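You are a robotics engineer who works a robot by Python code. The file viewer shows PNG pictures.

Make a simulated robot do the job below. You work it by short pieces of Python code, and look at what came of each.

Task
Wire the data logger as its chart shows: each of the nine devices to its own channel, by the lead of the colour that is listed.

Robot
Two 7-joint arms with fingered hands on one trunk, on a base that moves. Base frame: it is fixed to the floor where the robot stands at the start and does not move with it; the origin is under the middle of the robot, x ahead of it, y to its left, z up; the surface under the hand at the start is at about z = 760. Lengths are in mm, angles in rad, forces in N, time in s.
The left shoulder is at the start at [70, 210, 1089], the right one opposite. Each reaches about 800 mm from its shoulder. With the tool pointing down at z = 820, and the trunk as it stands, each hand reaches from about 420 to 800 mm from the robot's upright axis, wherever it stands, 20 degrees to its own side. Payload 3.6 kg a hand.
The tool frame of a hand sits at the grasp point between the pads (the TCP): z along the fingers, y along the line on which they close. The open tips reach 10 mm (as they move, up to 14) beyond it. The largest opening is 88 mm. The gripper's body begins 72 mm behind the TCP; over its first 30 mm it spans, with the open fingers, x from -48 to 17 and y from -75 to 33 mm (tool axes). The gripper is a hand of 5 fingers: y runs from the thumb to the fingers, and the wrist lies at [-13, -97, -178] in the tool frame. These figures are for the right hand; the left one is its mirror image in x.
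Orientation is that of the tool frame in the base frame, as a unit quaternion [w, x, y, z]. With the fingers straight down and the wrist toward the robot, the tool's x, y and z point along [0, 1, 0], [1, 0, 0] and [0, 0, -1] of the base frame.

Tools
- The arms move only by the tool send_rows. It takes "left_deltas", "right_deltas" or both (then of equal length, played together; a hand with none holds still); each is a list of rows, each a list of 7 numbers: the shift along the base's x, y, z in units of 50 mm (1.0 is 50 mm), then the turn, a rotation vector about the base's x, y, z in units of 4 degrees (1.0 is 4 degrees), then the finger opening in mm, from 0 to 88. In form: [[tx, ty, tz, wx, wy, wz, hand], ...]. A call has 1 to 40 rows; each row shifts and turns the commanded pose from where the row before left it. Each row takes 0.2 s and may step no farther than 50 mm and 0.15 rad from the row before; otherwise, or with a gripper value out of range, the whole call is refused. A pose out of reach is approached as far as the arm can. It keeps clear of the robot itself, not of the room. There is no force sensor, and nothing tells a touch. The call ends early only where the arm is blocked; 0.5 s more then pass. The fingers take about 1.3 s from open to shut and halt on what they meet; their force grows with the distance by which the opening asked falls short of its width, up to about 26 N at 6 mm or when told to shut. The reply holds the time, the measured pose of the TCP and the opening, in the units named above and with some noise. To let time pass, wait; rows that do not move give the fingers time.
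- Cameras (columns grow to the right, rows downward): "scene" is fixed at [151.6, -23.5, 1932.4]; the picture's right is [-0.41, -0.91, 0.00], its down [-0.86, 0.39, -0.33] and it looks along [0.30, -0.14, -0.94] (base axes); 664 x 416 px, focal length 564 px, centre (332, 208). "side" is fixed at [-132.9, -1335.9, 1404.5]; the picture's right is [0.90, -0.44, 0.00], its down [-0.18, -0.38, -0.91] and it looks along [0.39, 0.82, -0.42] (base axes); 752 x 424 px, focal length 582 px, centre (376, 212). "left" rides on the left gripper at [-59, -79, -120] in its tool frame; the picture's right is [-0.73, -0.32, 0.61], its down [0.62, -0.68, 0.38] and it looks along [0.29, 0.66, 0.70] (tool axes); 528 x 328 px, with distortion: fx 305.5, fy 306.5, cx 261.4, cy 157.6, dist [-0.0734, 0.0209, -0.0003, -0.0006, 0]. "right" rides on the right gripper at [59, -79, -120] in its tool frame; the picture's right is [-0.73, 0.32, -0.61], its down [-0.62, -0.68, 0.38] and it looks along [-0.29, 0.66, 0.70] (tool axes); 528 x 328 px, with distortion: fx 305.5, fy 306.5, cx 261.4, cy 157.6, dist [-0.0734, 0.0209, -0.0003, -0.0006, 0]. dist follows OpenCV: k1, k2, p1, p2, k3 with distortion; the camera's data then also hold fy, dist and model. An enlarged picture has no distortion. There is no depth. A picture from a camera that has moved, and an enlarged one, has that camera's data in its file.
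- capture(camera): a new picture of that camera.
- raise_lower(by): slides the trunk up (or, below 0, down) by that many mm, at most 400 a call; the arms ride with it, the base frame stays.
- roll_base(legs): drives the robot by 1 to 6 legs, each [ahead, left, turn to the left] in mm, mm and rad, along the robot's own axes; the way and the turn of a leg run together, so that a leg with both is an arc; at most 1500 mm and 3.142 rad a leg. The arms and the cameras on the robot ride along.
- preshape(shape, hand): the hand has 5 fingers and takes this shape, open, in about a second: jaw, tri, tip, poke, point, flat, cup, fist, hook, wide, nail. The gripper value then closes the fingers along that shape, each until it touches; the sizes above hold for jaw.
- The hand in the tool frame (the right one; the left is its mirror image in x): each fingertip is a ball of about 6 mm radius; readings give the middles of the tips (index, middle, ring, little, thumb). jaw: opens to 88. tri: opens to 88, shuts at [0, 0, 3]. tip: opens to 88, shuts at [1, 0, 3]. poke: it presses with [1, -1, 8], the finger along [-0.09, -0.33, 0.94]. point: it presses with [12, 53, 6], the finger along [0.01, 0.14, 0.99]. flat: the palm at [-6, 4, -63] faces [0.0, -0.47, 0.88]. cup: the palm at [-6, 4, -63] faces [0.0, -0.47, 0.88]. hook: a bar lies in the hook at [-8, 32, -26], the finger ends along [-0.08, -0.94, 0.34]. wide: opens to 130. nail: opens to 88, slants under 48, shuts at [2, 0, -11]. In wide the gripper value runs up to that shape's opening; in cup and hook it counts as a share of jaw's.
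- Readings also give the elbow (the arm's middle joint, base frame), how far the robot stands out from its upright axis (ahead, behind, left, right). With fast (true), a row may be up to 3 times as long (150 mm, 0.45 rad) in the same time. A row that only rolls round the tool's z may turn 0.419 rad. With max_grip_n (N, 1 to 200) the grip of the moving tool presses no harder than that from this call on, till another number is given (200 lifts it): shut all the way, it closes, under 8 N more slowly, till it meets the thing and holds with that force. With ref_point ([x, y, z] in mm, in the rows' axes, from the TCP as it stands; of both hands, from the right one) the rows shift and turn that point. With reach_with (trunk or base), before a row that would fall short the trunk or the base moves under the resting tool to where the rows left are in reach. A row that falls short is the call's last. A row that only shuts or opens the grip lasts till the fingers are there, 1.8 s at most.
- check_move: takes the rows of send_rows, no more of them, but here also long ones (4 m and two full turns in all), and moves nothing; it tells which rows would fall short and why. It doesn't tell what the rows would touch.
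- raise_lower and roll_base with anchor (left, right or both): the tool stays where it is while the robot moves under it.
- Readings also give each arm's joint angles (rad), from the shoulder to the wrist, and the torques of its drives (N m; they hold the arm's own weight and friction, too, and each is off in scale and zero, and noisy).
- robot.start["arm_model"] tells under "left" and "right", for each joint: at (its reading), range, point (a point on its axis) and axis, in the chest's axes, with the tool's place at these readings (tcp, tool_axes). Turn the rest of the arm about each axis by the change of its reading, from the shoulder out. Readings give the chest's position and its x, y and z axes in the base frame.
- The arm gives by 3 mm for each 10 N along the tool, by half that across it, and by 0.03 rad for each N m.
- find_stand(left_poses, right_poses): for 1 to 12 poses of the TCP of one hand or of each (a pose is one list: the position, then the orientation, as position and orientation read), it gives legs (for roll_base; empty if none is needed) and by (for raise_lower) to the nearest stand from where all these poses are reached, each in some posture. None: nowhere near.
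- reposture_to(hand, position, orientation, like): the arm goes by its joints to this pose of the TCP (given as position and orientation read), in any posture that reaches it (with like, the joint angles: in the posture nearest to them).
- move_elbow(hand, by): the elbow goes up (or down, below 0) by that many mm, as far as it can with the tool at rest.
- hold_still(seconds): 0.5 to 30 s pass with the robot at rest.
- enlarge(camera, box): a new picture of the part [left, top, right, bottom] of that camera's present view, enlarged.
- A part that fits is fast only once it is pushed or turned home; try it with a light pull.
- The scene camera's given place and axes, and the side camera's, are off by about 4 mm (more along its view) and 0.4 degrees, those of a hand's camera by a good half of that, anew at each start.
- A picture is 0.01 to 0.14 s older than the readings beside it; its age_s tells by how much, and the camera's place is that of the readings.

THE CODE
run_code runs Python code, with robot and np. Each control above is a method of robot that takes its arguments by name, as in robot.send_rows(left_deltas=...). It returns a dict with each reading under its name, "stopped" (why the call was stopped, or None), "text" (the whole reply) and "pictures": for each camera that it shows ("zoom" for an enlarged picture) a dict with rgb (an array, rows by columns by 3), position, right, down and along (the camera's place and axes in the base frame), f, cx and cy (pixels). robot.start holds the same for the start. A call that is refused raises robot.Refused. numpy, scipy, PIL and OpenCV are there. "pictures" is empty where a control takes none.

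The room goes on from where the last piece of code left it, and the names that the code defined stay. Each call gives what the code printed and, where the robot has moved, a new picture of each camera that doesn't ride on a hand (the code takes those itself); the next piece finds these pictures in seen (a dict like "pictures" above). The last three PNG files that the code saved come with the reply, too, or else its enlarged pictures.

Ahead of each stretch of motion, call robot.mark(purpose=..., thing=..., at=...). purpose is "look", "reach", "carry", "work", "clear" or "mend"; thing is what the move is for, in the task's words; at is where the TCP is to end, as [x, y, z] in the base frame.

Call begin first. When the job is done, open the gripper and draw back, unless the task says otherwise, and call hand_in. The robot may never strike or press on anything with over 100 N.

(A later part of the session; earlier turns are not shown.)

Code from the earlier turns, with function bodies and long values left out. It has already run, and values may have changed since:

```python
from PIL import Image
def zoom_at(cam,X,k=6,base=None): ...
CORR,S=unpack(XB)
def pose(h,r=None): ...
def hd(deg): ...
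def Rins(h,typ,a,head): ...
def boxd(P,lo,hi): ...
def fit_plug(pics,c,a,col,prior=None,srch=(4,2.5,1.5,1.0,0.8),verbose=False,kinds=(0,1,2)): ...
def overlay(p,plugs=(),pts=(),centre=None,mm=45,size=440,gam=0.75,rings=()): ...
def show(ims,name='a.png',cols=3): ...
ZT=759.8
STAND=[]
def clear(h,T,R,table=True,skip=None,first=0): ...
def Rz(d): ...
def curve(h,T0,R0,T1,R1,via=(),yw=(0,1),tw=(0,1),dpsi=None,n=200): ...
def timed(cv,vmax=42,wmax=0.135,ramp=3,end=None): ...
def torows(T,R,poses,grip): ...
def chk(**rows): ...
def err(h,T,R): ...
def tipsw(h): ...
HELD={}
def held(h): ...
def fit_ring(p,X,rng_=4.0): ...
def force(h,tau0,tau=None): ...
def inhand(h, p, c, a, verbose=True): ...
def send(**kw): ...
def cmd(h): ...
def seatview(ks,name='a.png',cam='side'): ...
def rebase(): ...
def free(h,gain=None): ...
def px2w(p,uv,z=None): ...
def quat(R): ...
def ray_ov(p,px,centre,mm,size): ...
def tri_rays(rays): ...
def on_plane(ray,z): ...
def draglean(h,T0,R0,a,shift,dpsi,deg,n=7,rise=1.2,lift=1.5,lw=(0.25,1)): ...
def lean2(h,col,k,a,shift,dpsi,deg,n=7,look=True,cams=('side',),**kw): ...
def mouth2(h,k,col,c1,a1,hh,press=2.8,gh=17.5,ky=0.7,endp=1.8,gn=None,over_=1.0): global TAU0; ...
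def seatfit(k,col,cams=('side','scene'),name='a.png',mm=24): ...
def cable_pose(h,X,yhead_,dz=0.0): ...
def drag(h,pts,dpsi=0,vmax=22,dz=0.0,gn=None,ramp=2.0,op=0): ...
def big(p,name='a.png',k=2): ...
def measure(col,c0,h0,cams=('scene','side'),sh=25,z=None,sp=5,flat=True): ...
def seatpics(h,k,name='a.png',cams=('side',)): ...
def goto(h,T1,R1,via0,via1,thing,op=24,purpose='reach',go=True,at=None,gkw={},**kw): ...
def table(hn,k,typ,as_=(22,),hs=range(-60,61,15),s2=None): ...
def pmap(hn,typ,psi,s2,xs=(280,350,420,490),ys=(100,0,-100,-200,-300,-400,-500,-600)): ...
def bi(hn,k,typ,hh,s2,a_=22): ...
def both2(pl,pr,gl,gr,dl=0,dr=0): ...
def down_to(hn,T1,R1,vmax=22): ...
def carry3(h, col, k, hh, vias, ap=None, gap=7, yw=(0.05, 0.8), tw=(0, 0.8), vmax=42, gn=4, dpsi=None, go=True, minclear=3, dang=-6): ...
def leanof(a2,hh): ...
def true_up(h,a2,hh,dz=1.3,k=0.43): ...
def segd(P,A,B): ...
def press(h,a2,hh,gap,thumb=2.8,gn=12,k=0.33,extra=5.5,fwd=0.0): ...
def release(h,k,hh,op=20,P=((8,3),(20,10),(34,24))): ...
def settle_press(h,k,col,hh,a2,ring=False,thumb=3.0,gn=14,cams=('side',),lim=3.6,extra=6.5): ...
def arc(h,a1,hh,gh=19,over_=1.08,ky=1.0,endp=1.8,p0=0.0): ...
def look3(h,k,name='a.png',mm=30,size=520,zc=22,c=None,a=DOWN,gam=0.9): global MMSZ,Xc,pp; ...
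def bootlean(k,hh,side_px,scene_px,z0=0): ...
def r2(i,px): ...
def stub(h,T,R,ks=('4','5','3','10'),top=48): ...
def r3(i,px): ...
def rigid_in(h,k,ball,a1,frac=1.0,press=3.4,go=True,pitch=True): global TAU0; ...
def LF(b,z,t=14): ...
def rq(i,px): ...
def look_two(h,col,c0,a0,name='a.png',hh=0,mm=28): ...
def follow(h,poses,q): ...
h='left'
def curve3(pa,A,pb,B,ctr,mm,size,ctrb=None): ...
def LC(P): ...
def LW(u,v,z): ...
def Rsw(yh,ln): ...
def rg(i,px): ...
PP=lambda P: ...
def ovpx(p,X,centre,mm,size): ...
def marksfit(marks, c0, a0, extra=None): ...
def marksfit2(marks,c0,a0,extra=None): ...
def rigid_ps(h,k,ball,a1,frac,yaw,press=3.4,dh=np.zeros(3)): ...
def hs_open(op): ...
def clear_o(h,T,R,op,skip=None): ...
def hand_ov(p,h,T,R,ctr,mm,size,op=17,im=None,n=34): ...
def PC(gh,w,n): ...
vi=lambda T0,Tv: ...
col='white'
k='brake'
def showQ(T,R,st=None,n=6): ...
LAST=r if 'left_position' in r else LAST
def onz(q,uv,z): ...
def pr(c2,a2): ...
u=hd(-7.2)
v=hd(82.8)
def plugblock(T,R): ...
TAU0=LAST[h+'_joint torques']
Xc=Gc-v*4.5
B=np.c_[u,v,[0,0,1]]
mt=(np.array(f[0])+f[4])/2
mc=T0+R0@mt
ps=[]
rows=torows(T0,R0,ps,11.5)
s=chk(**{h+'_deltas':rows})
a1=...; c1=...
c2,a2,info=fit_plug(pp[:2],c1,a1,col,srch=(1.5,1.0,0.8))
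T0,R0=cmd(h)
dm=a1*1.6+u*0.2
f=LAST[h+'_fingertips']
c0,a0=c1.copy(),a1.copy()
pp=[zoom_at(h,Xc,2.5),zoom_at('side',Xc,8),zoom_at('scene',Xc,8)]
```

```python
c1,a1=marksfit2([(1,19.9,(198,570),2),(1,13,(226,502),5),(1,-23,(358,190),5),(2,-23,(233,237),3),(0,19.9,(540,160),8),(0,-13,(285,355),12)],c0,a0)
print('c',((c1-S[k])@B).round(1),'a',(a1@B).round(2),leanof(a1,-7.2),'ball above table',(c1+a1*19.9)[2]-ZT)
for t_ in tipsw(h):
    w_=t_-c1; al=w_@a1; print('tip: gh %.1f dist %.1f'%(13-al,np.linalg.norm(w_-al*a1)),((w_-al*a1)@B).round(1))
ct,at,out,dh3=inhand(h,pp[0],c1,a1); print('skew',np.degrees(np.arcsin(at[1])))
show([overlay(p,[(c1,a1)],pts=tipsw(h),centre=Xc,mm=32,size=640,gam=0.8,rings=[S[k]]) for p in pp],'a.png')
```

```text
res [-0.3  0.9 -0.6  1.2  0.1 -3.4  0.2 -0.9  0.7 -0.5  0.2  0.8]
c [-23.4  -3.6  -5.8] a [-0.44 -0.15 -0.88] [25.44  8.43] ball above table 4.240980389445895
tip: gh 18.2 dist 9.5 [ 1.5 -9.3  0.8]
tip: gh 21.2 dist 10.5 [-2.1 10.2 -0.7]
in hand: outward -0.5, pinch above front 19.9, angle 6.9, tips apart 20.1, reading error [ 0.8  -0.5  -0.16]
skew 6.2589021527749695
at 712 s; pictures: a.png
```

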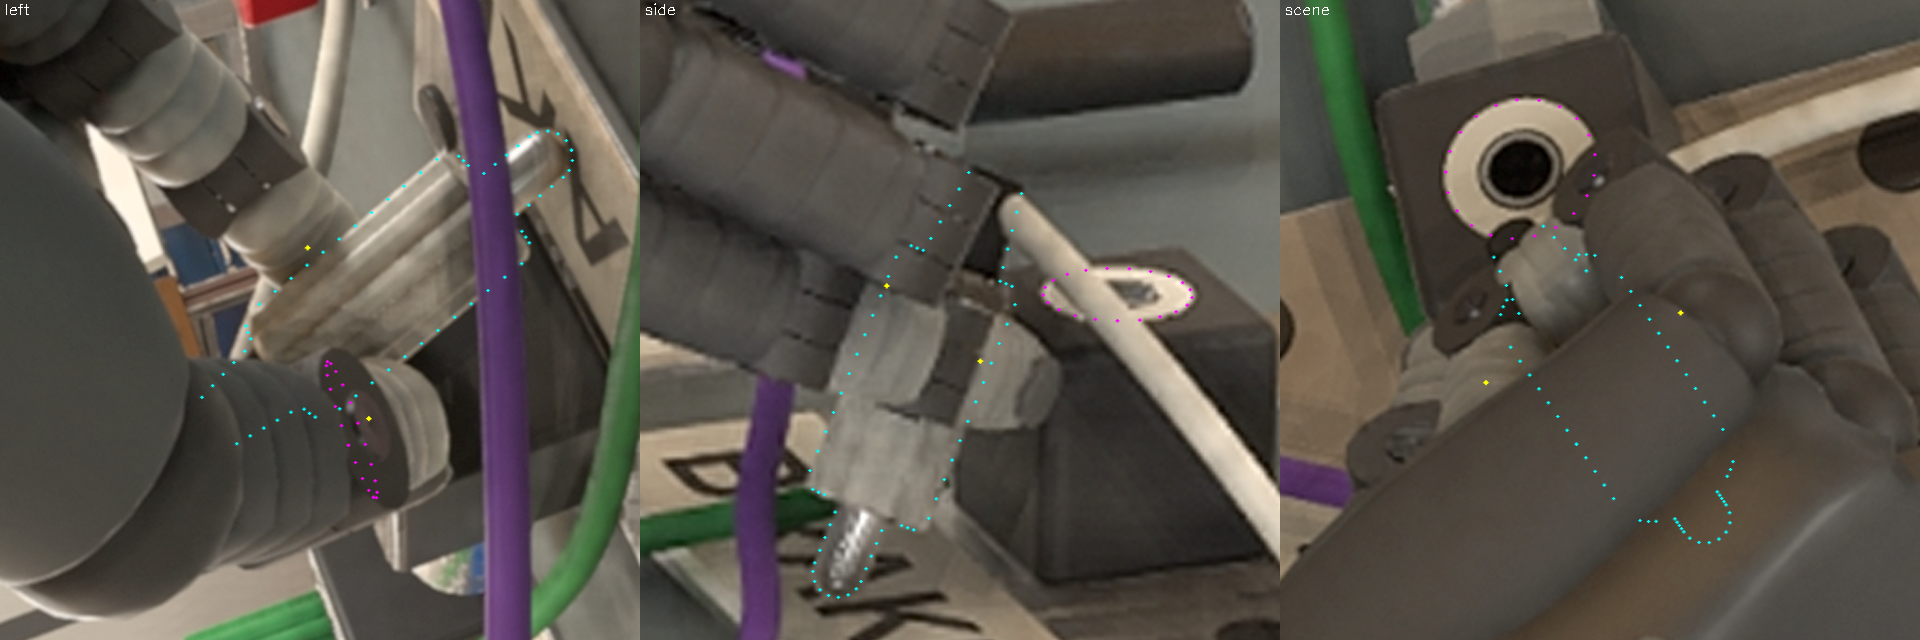

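```python
HELD[h]=(ct,at); hh=12; T0,R0=cmd(h); f=np.array(LAST[h+'_fingertips']); m=(f[0]+f[4])/2; gh=19.8; Rv=Rins(h,'I',20,hh); dtrue=np.array([-0.6,0.5,0.3])
Tv=S[k]+[0,0,6.5]-Rv@(ct+at*22.4)-dtrue
ps=timed(curve(h,T0,R0,Tv,Rv,via=[T0-u*7+[0,0,34],Tv-u*14+[0,0,10]],yw=(0.15,0.9),tw=(0.2,0.9)),vmax=13,wmax=0.11,ramp=1.8,end=2.2)
def plugblock(T,R):
    a_=R@at; ss=np.arange(-13,20,1.); P=T+dtrue+R@ct+np.outer(ss,a_); rad=np.where(ss<=13,6.4,2.5); Q=(P-S[k])@B
    return round(float((boxd(Q,np.array([-12.8,-12.8,-28]),np.array([12.8,12.8,0]))-rad).min()),1)
print(len(ps),[plugblock(*p) for p in ps],[clear(h,*p)[0] for p in ps]); rows=torows(T0,R0,ps,0); s=chk(**{h+'_deltas':rows+[[0,0,-0.5,0,0,0,0]]}); print(s)
if s.endswith('every row is in reach') and min(plugblock(*p) for p in ps[1:])>1.5:
    robot.mark(purpose='carry',thing='white plug to BRAKE',at=(S[k]+[0,0,20]).round(0).tolist())
    send(**{h+'_deltas':rows},max_grip_n=4.5); err(h,Tv,Rv); free(h); print(LAST[h+'_fingertips'][0],LAST[h+'_fingertips'][4])
    c0,a0=held(h); Xc=S[k]+[0,0,22]; pp=[zoom_at(h,Xc,2.5),zoom_at('side',Xc,8),zoom_at('scene',Xc,8)]; MMSZ=(32,640)
    rr=fit_ring(pp[0],S[k],3.0); print(rr,pp[0].get('dpos'))
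    if rr[1]<0.7: pp[0].pop('dpos',None)
    show([overlay(p,[(c0,a0)],pts=tipsw(h),centre=Xc,mm=32,size=640,gam=0.9,rings=[S[k]]) for p in pp],'a.png')
```

```text
8 [1.4, 6.8, 10.0, 10.9, 11.0, 10.9, 9.1, 7.3] [0.5, 8.9, 18.3, 25.3, 29.2, 31.1, 29.4, 27.6]
every row is in reach
left t=714.5 pos err [-1.53  0.34  1.72] rot err deg [-0.06  0.06  0.29] open 6.0 q [ 0.5   0.82 -1.41  0.91 -2.11 -0.69  1.97] m=0.73 chest z 1338.2
reading - commanded [-1.53  0.34  1.72] [-0.06  0.06  0.29]
[-1.2, 7.5, 3.8] [1.1, -13.1, 2.0]
(array([-0.74,  0.06]), 0.95) [ 0.16  0.24 -0.69]
at 714 s; pictures: scene, side, a.png
```

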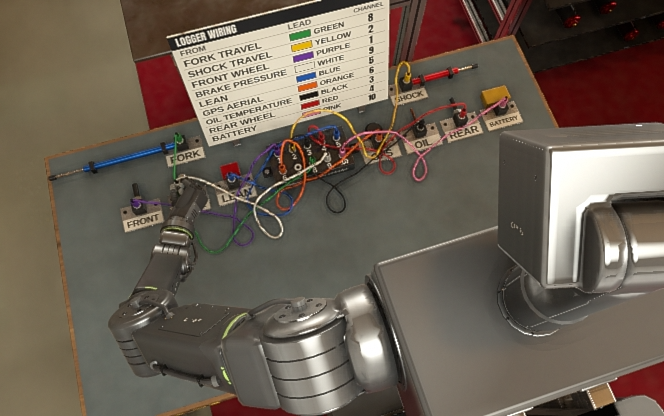

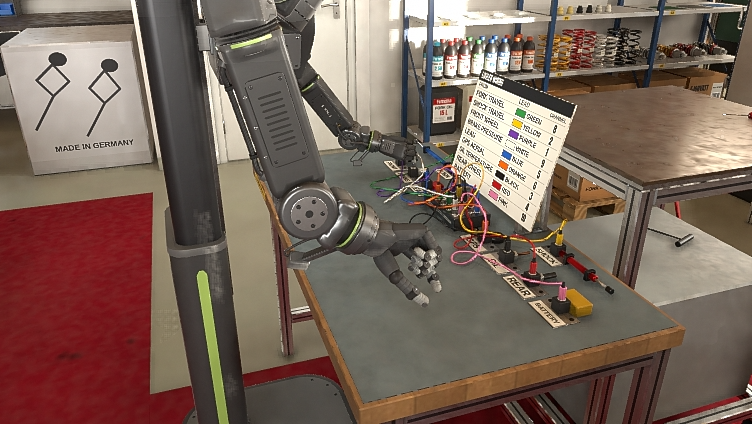

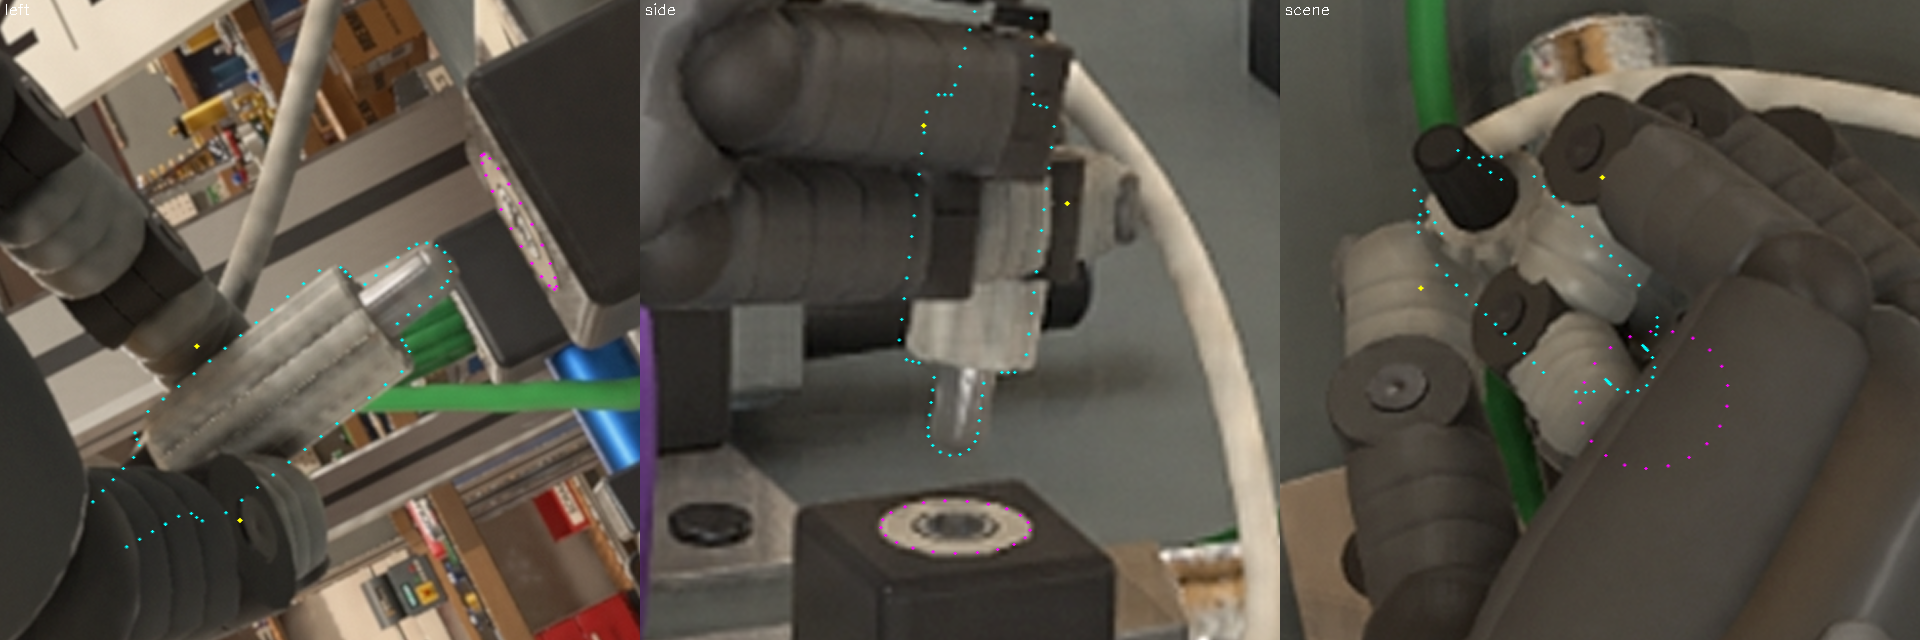

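```python
c1,a1=marksfit2([(0,19.9,(424,271),3),(0,13,(374,312),5),(1,19.9,(318,424),2),(1,13,(330,345),4),(2,-23,(161,148),2)],c0,a0)
print('tip',c1+a1*22.4-S[k],leanof(a1,hh)); ct,at,out,dh3=inhand(h,pp[0],c1,a1); print('skew',np.degrees(np.arcsin(at[1])))
dh=pp[0].get('dpos',np.zeros(3)); tw=[t_+dh for t_ in tipsw(h)]; m=(tw[0]+tw[1])/2; w_=c1-m; w_=w_-(w_@a1)*a1; print('outward',w_@hd(hh),'left',w_@hd(hh+90))
show([overlay(p,[(c1,a1)],pts=tw,centre=Xc,mm=32,size=640,gam=0.9,rings=[S[k]]) for p in pp],'a.png')
```

```text
res [-0.5  0.9 -1.3  0.6  0.2 -0.1 -0.4  2.8 -0.1 -0. ]
tip [-0.18  0.09  8.37] [12.72  4.04]
in hand: outward -0.9, pinch above front 19.0, angle 7.2, tips apart 20.8, reading error [ 0.86  0.01 -0.64]
skew 3.9282745948977045
outward -0.26890161173127775 left -0.37884085835050196
at 714 s; pictures: a.png
```

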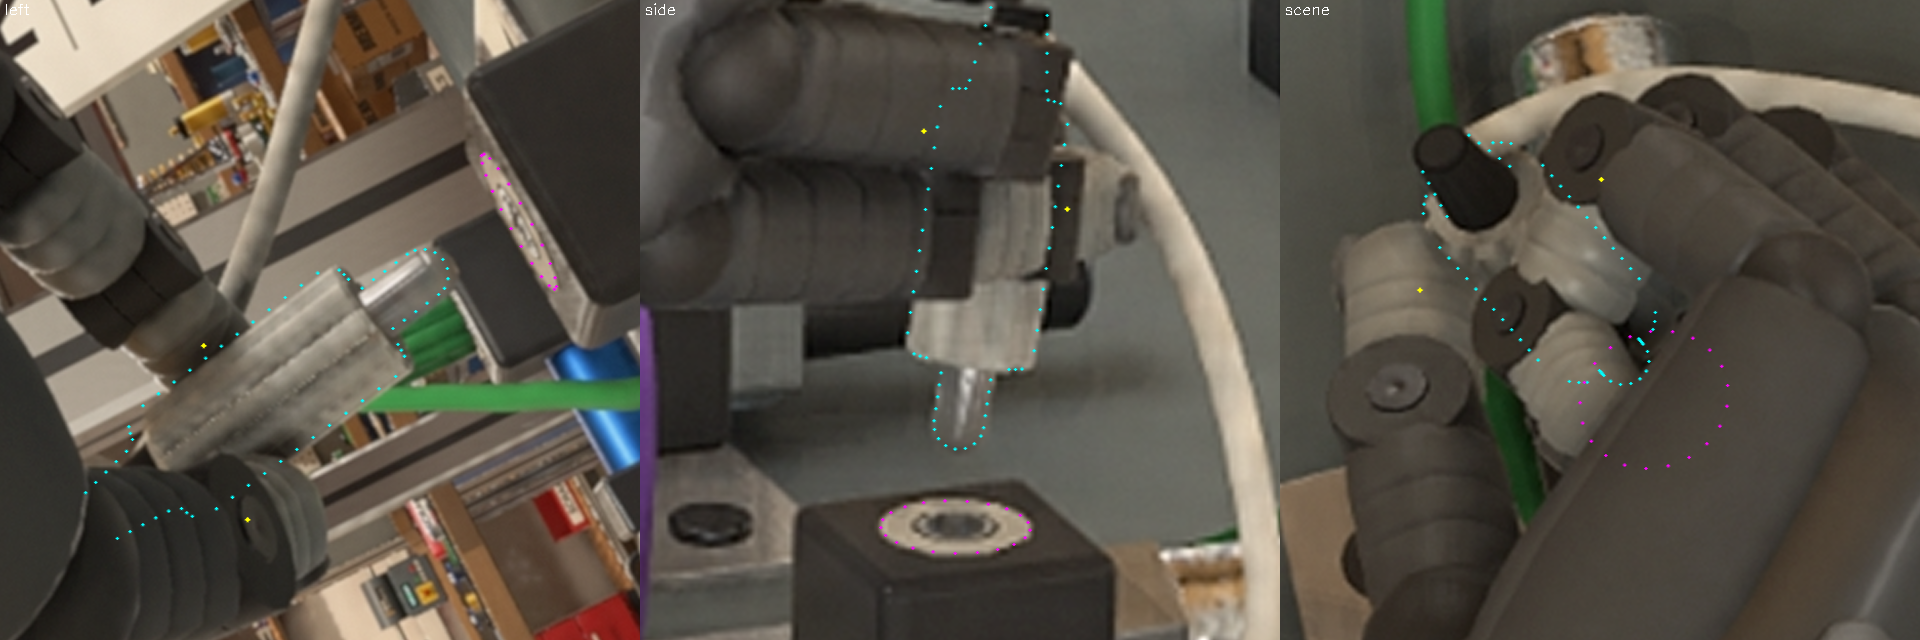

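```python
gh=19.0; mouth2(h,k,col,c1,a1,hh,press=4.4,gh=gh,ky=0.9,over_=1.05,endp=1.0); print(pose(h)[0]-cmd(h)[0])
look3(h,k,mm=32,size=640)
```

```text
moved [ -5.89  -3.24 -12.99] F [-4.99  0.56 -1.72] [-1.2, 7.5, 3.8] [3.3, -12.4, 2.4]
[ 1.14 -1.01  2.58]
at 716 s; pictures: scene, side, a.png
```

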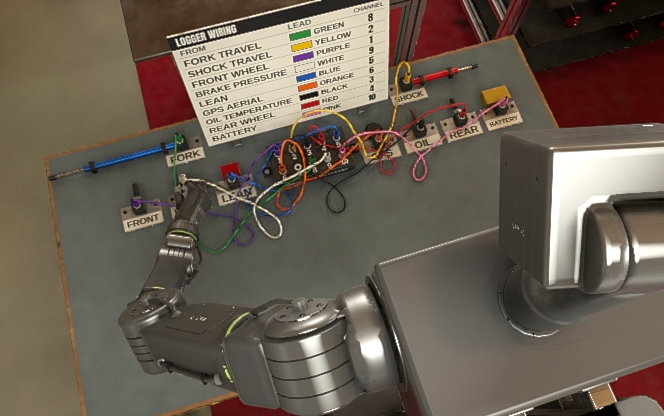

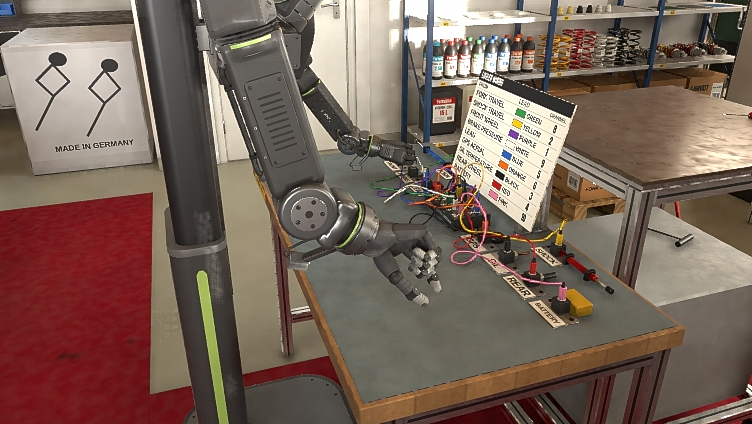

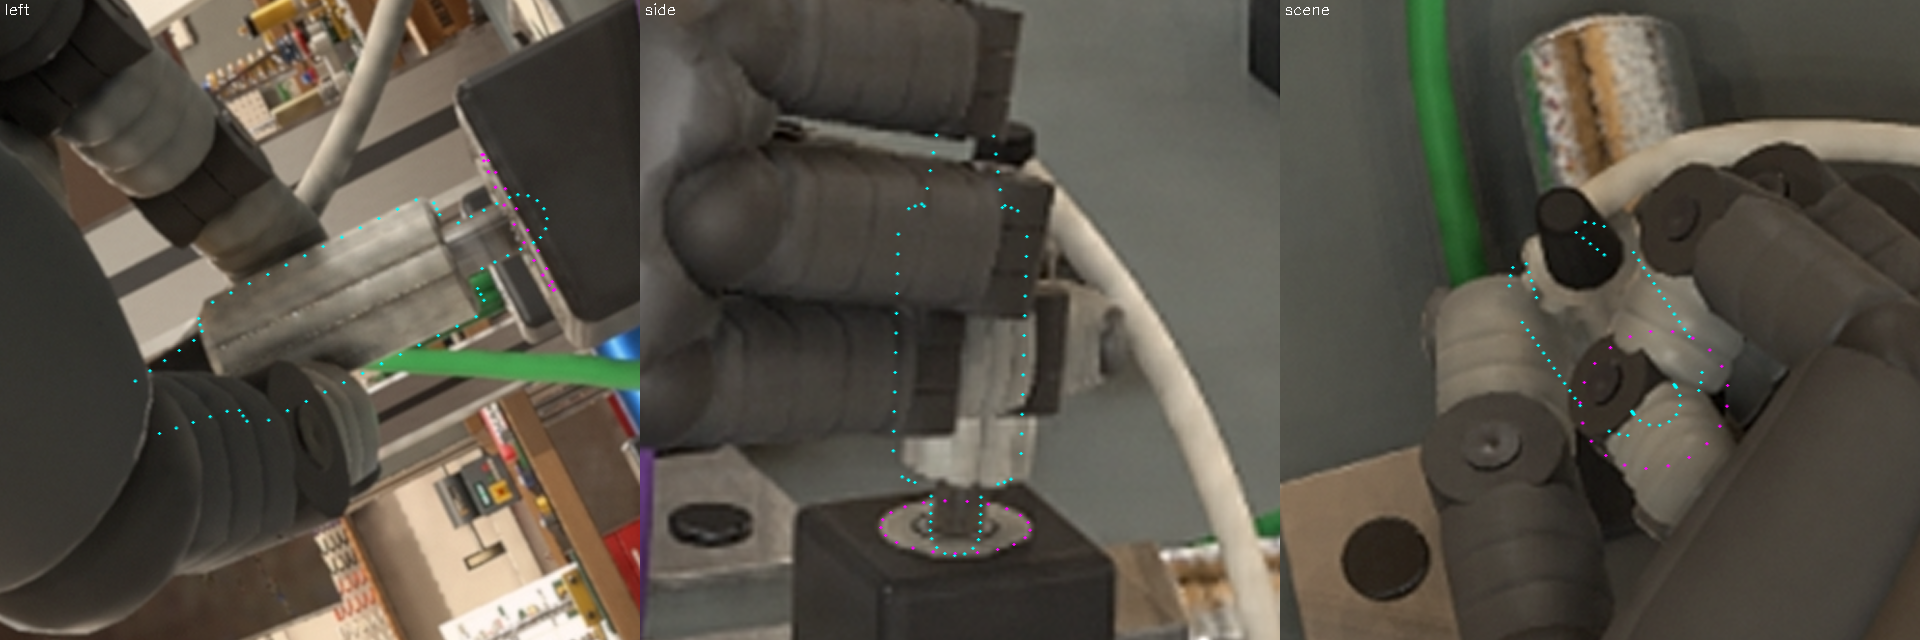

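```python
a2=bootlean(k,hh,[365,134],[283,210]); ln=leanof(a2,hh); assert np.abs(ln).max()<8
press(h,a2,hh,6.7,thumb=3.0,gn=14,k=0.42,extra=6,fwd=0.5)
look3(h,k,c=S[k]+[0,0,13],zc=18,mm=32,size=640,gam=0.8)
```

```text
boot [ 3.18 -2.44 41.86] [0.04, 0.04] gap 6.1 lean [ 3.54 -4.15]
F [-12.04   3.6   -9.32] [0.2, 8.0, 3.6] [5.0, -10.2, 2.1] reading - commanded [-0.2  -1.64  3.68]
at 717 s; pictures: scene, side, a.png
```

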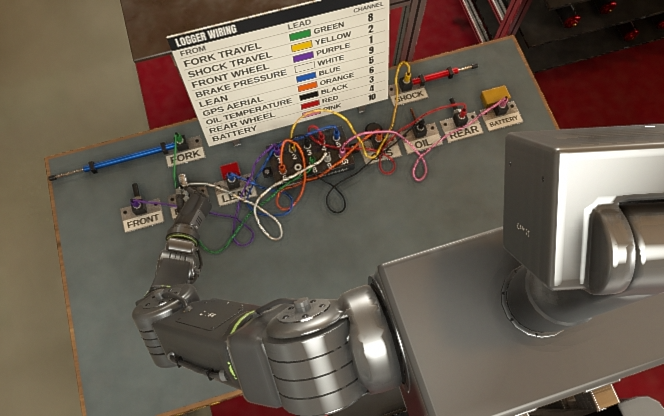

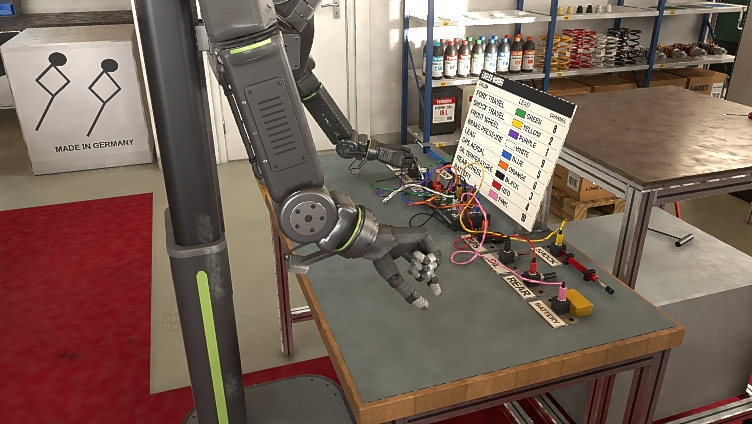

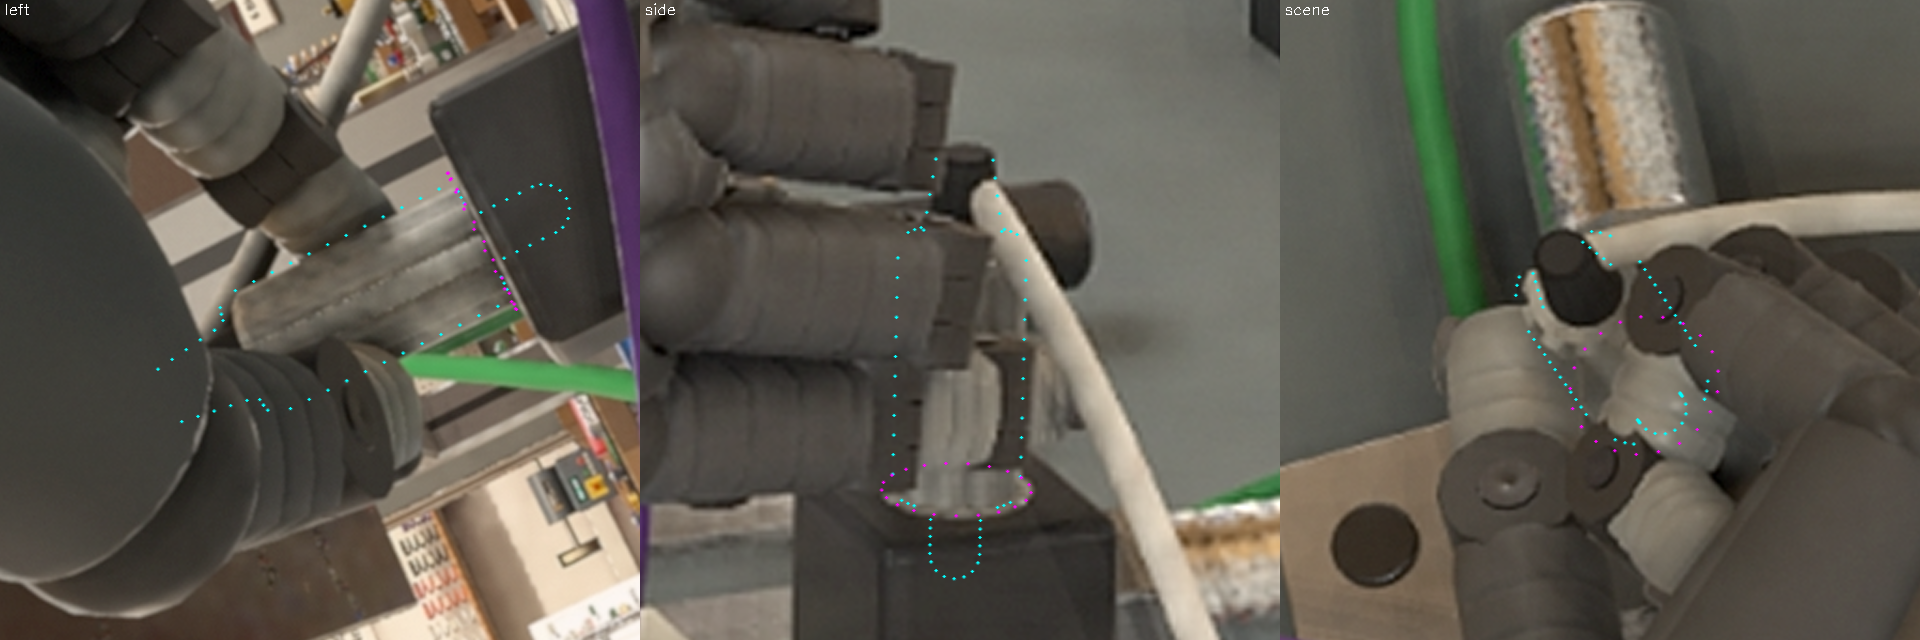

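```python
a2=bootlean(k,hh,[329,152],[279,252])
T0,R0=cmd(h); d=hd(hh); Ta=pose(h)[0]+[0,0,0.5]; Ps=[Ta,Ta]+[Ta-d*b+[0,0,u_] for b,u_ in ((8,4),(22,15),(42,38),(66,70),(90,104),(108,130),(116,142))]; ops=[20,20,20,22,30,42,54,60,60]
rows=torows(T0,R0,[(p,R0) for p in Ps],ops); s=chk(**{h+'_deltas':rows}); print(s,[clear(h,p,R0,skip=k)[0] for p in Ps]); assert s.endswith('every row is in reach')
robot.mark(purpose='clear',thing='plug in BRAKE',at=Ps[-1].round(0).tolist())
send(**{h+'_deltas':rows},max_grip_n=9); HELD.pop(h,None); free(h); STAND.append(k)
seatview(['1','2','3','4','5','6','8','9','10'],'a.png'); seatview(['front','brake','lean','fork','gps','oil','rear','batt','shock'],'b.png')
Xw=np.array([660,-250,780.]); Image.fromarray(overlay(zoom_at('scene',Xw,1.2),[],centre=Xw,mm=520,size=1600,gam=0.85)[330:1200]).save('c.png')
```

```text
boot [ 0.19 -0.44 35.81] [0.11, 0.11] gap -0.2 lean [ 0.15 -0.75]
every row is in reach [6.6, 6.6, 10.6, 22.6, 48.9, 80.9, 114.9, 140.9, 152.9]
reading - commanded [-2.03 -0.48 -1.1 ] [0.02 0.05 0.12]
at 720 s; pictures: scene, side, c.png
```

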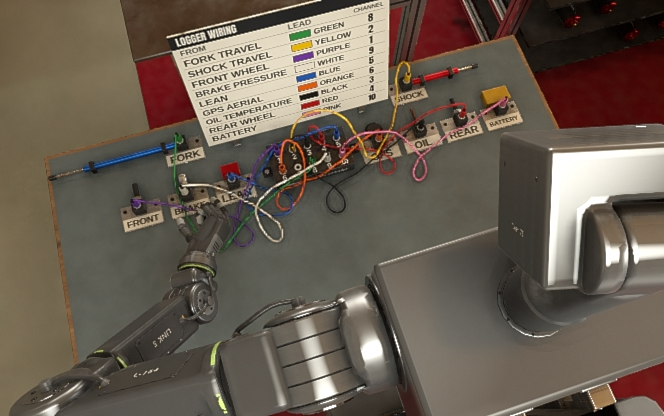

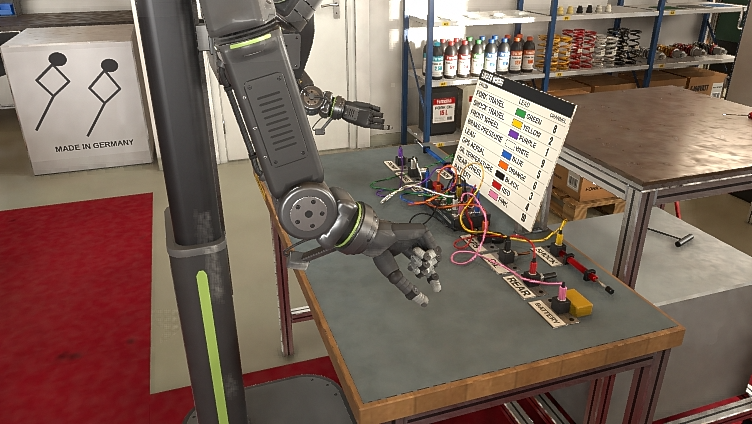

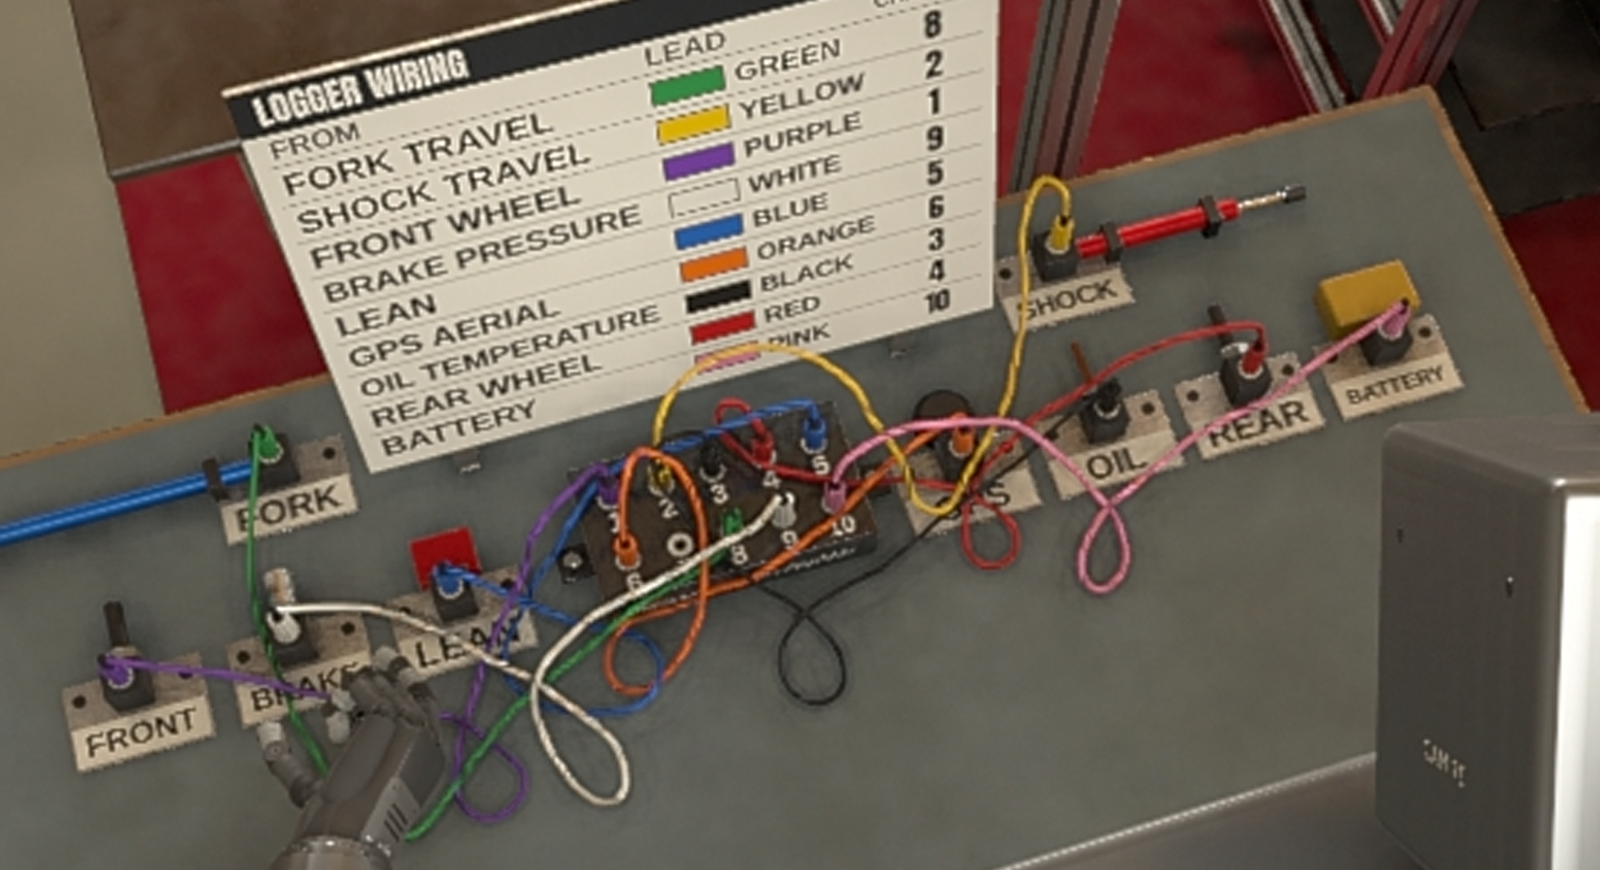

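```python
seatview(['1','2','3','4','5'],'s1.png'); seatview(['6','8','9','10','front'],'s2.png'); seatview(['brake','lean','fork','gps'],'s3.png'); seatview(['oil','rear','batt','shock'],'s4.png')
A_=[np.array(Image.open('s%d.png'%i)) for i in (1,2,3,4)]
Image.fromarray(np.vstack([np.hstack([A_[0],A_[2]]),np.hstack([A_[1],A_[3]])])).save('all.png')
import os
for i in (1,2,3,4): os.remove('s%d.png'%i)
```

```text
at 720 s; pictures: none, as the robot has not moved
```

View /tmp/all.png

```text
The path /tmp/all.png does not exist. Please provide a valid path.
```

```python
print(os.getcwd(),[x for x in os.listdir('.') if x.endswith('.png')][:20])
im=Image.open('all.png'); print(im.size); im.resize((1944,864)).save('a.png')
```

```text
/workdir/runs/start0 ['a.png', 'c.png', 'all.png', 'b.png']
(2160, 960)
at 720 s; pictures: a.png
```

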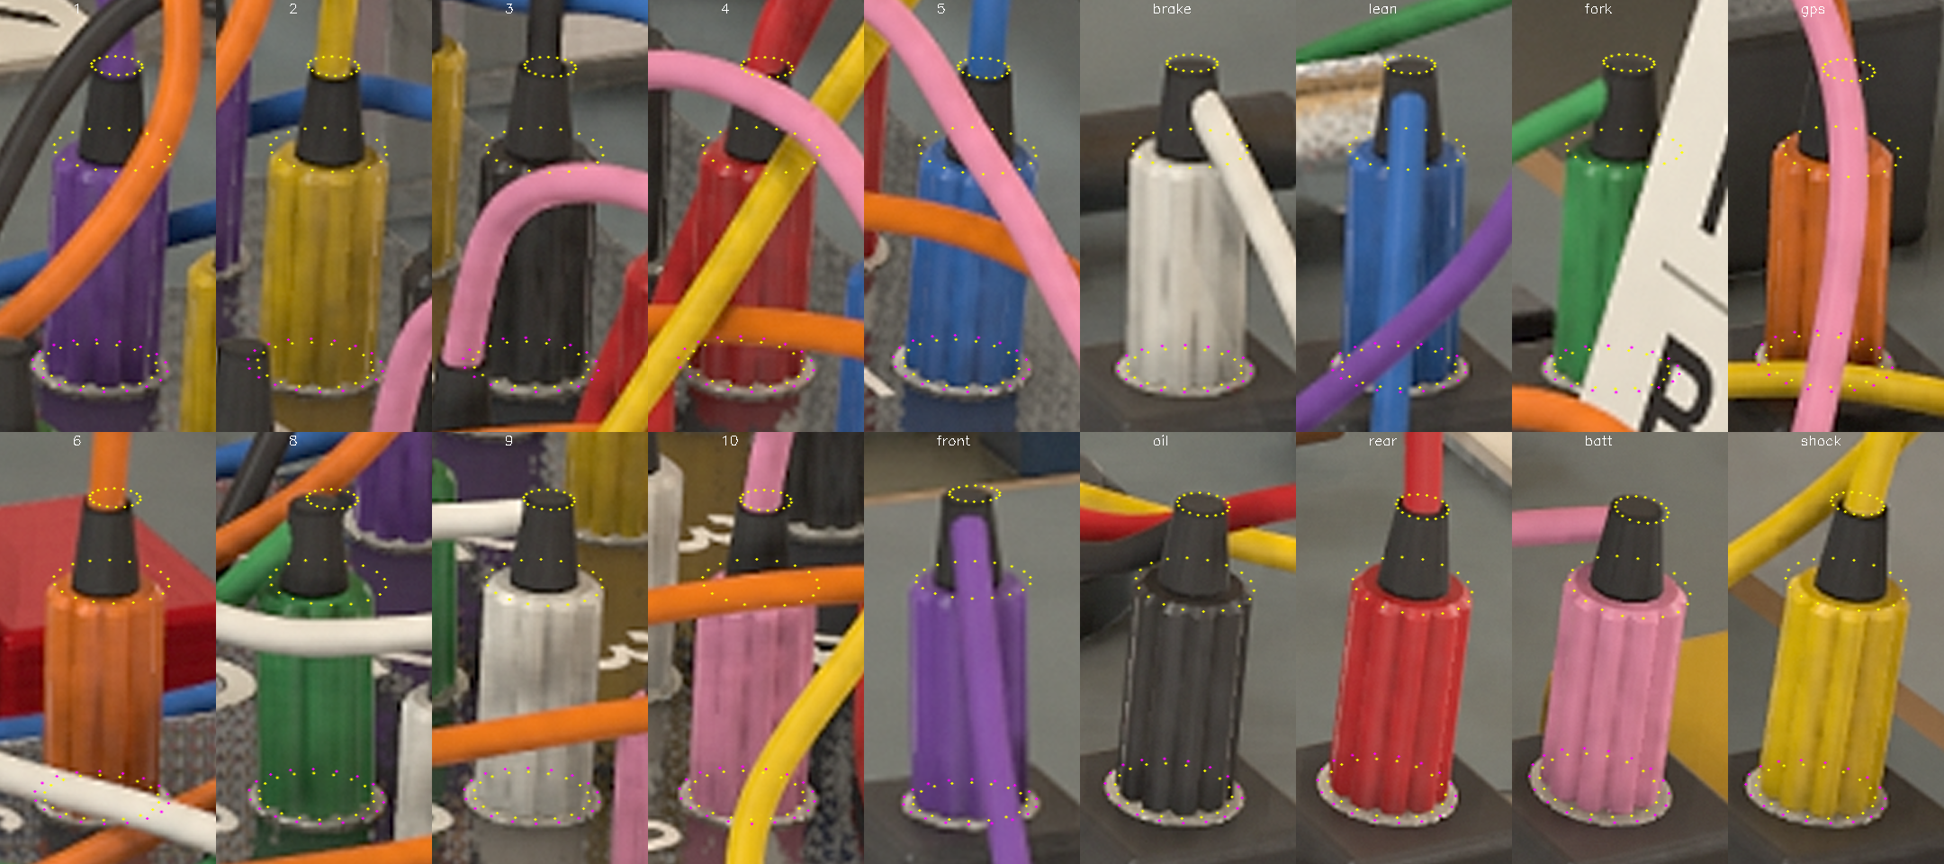

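Request:
hand_in()

```text
Handed in.
```

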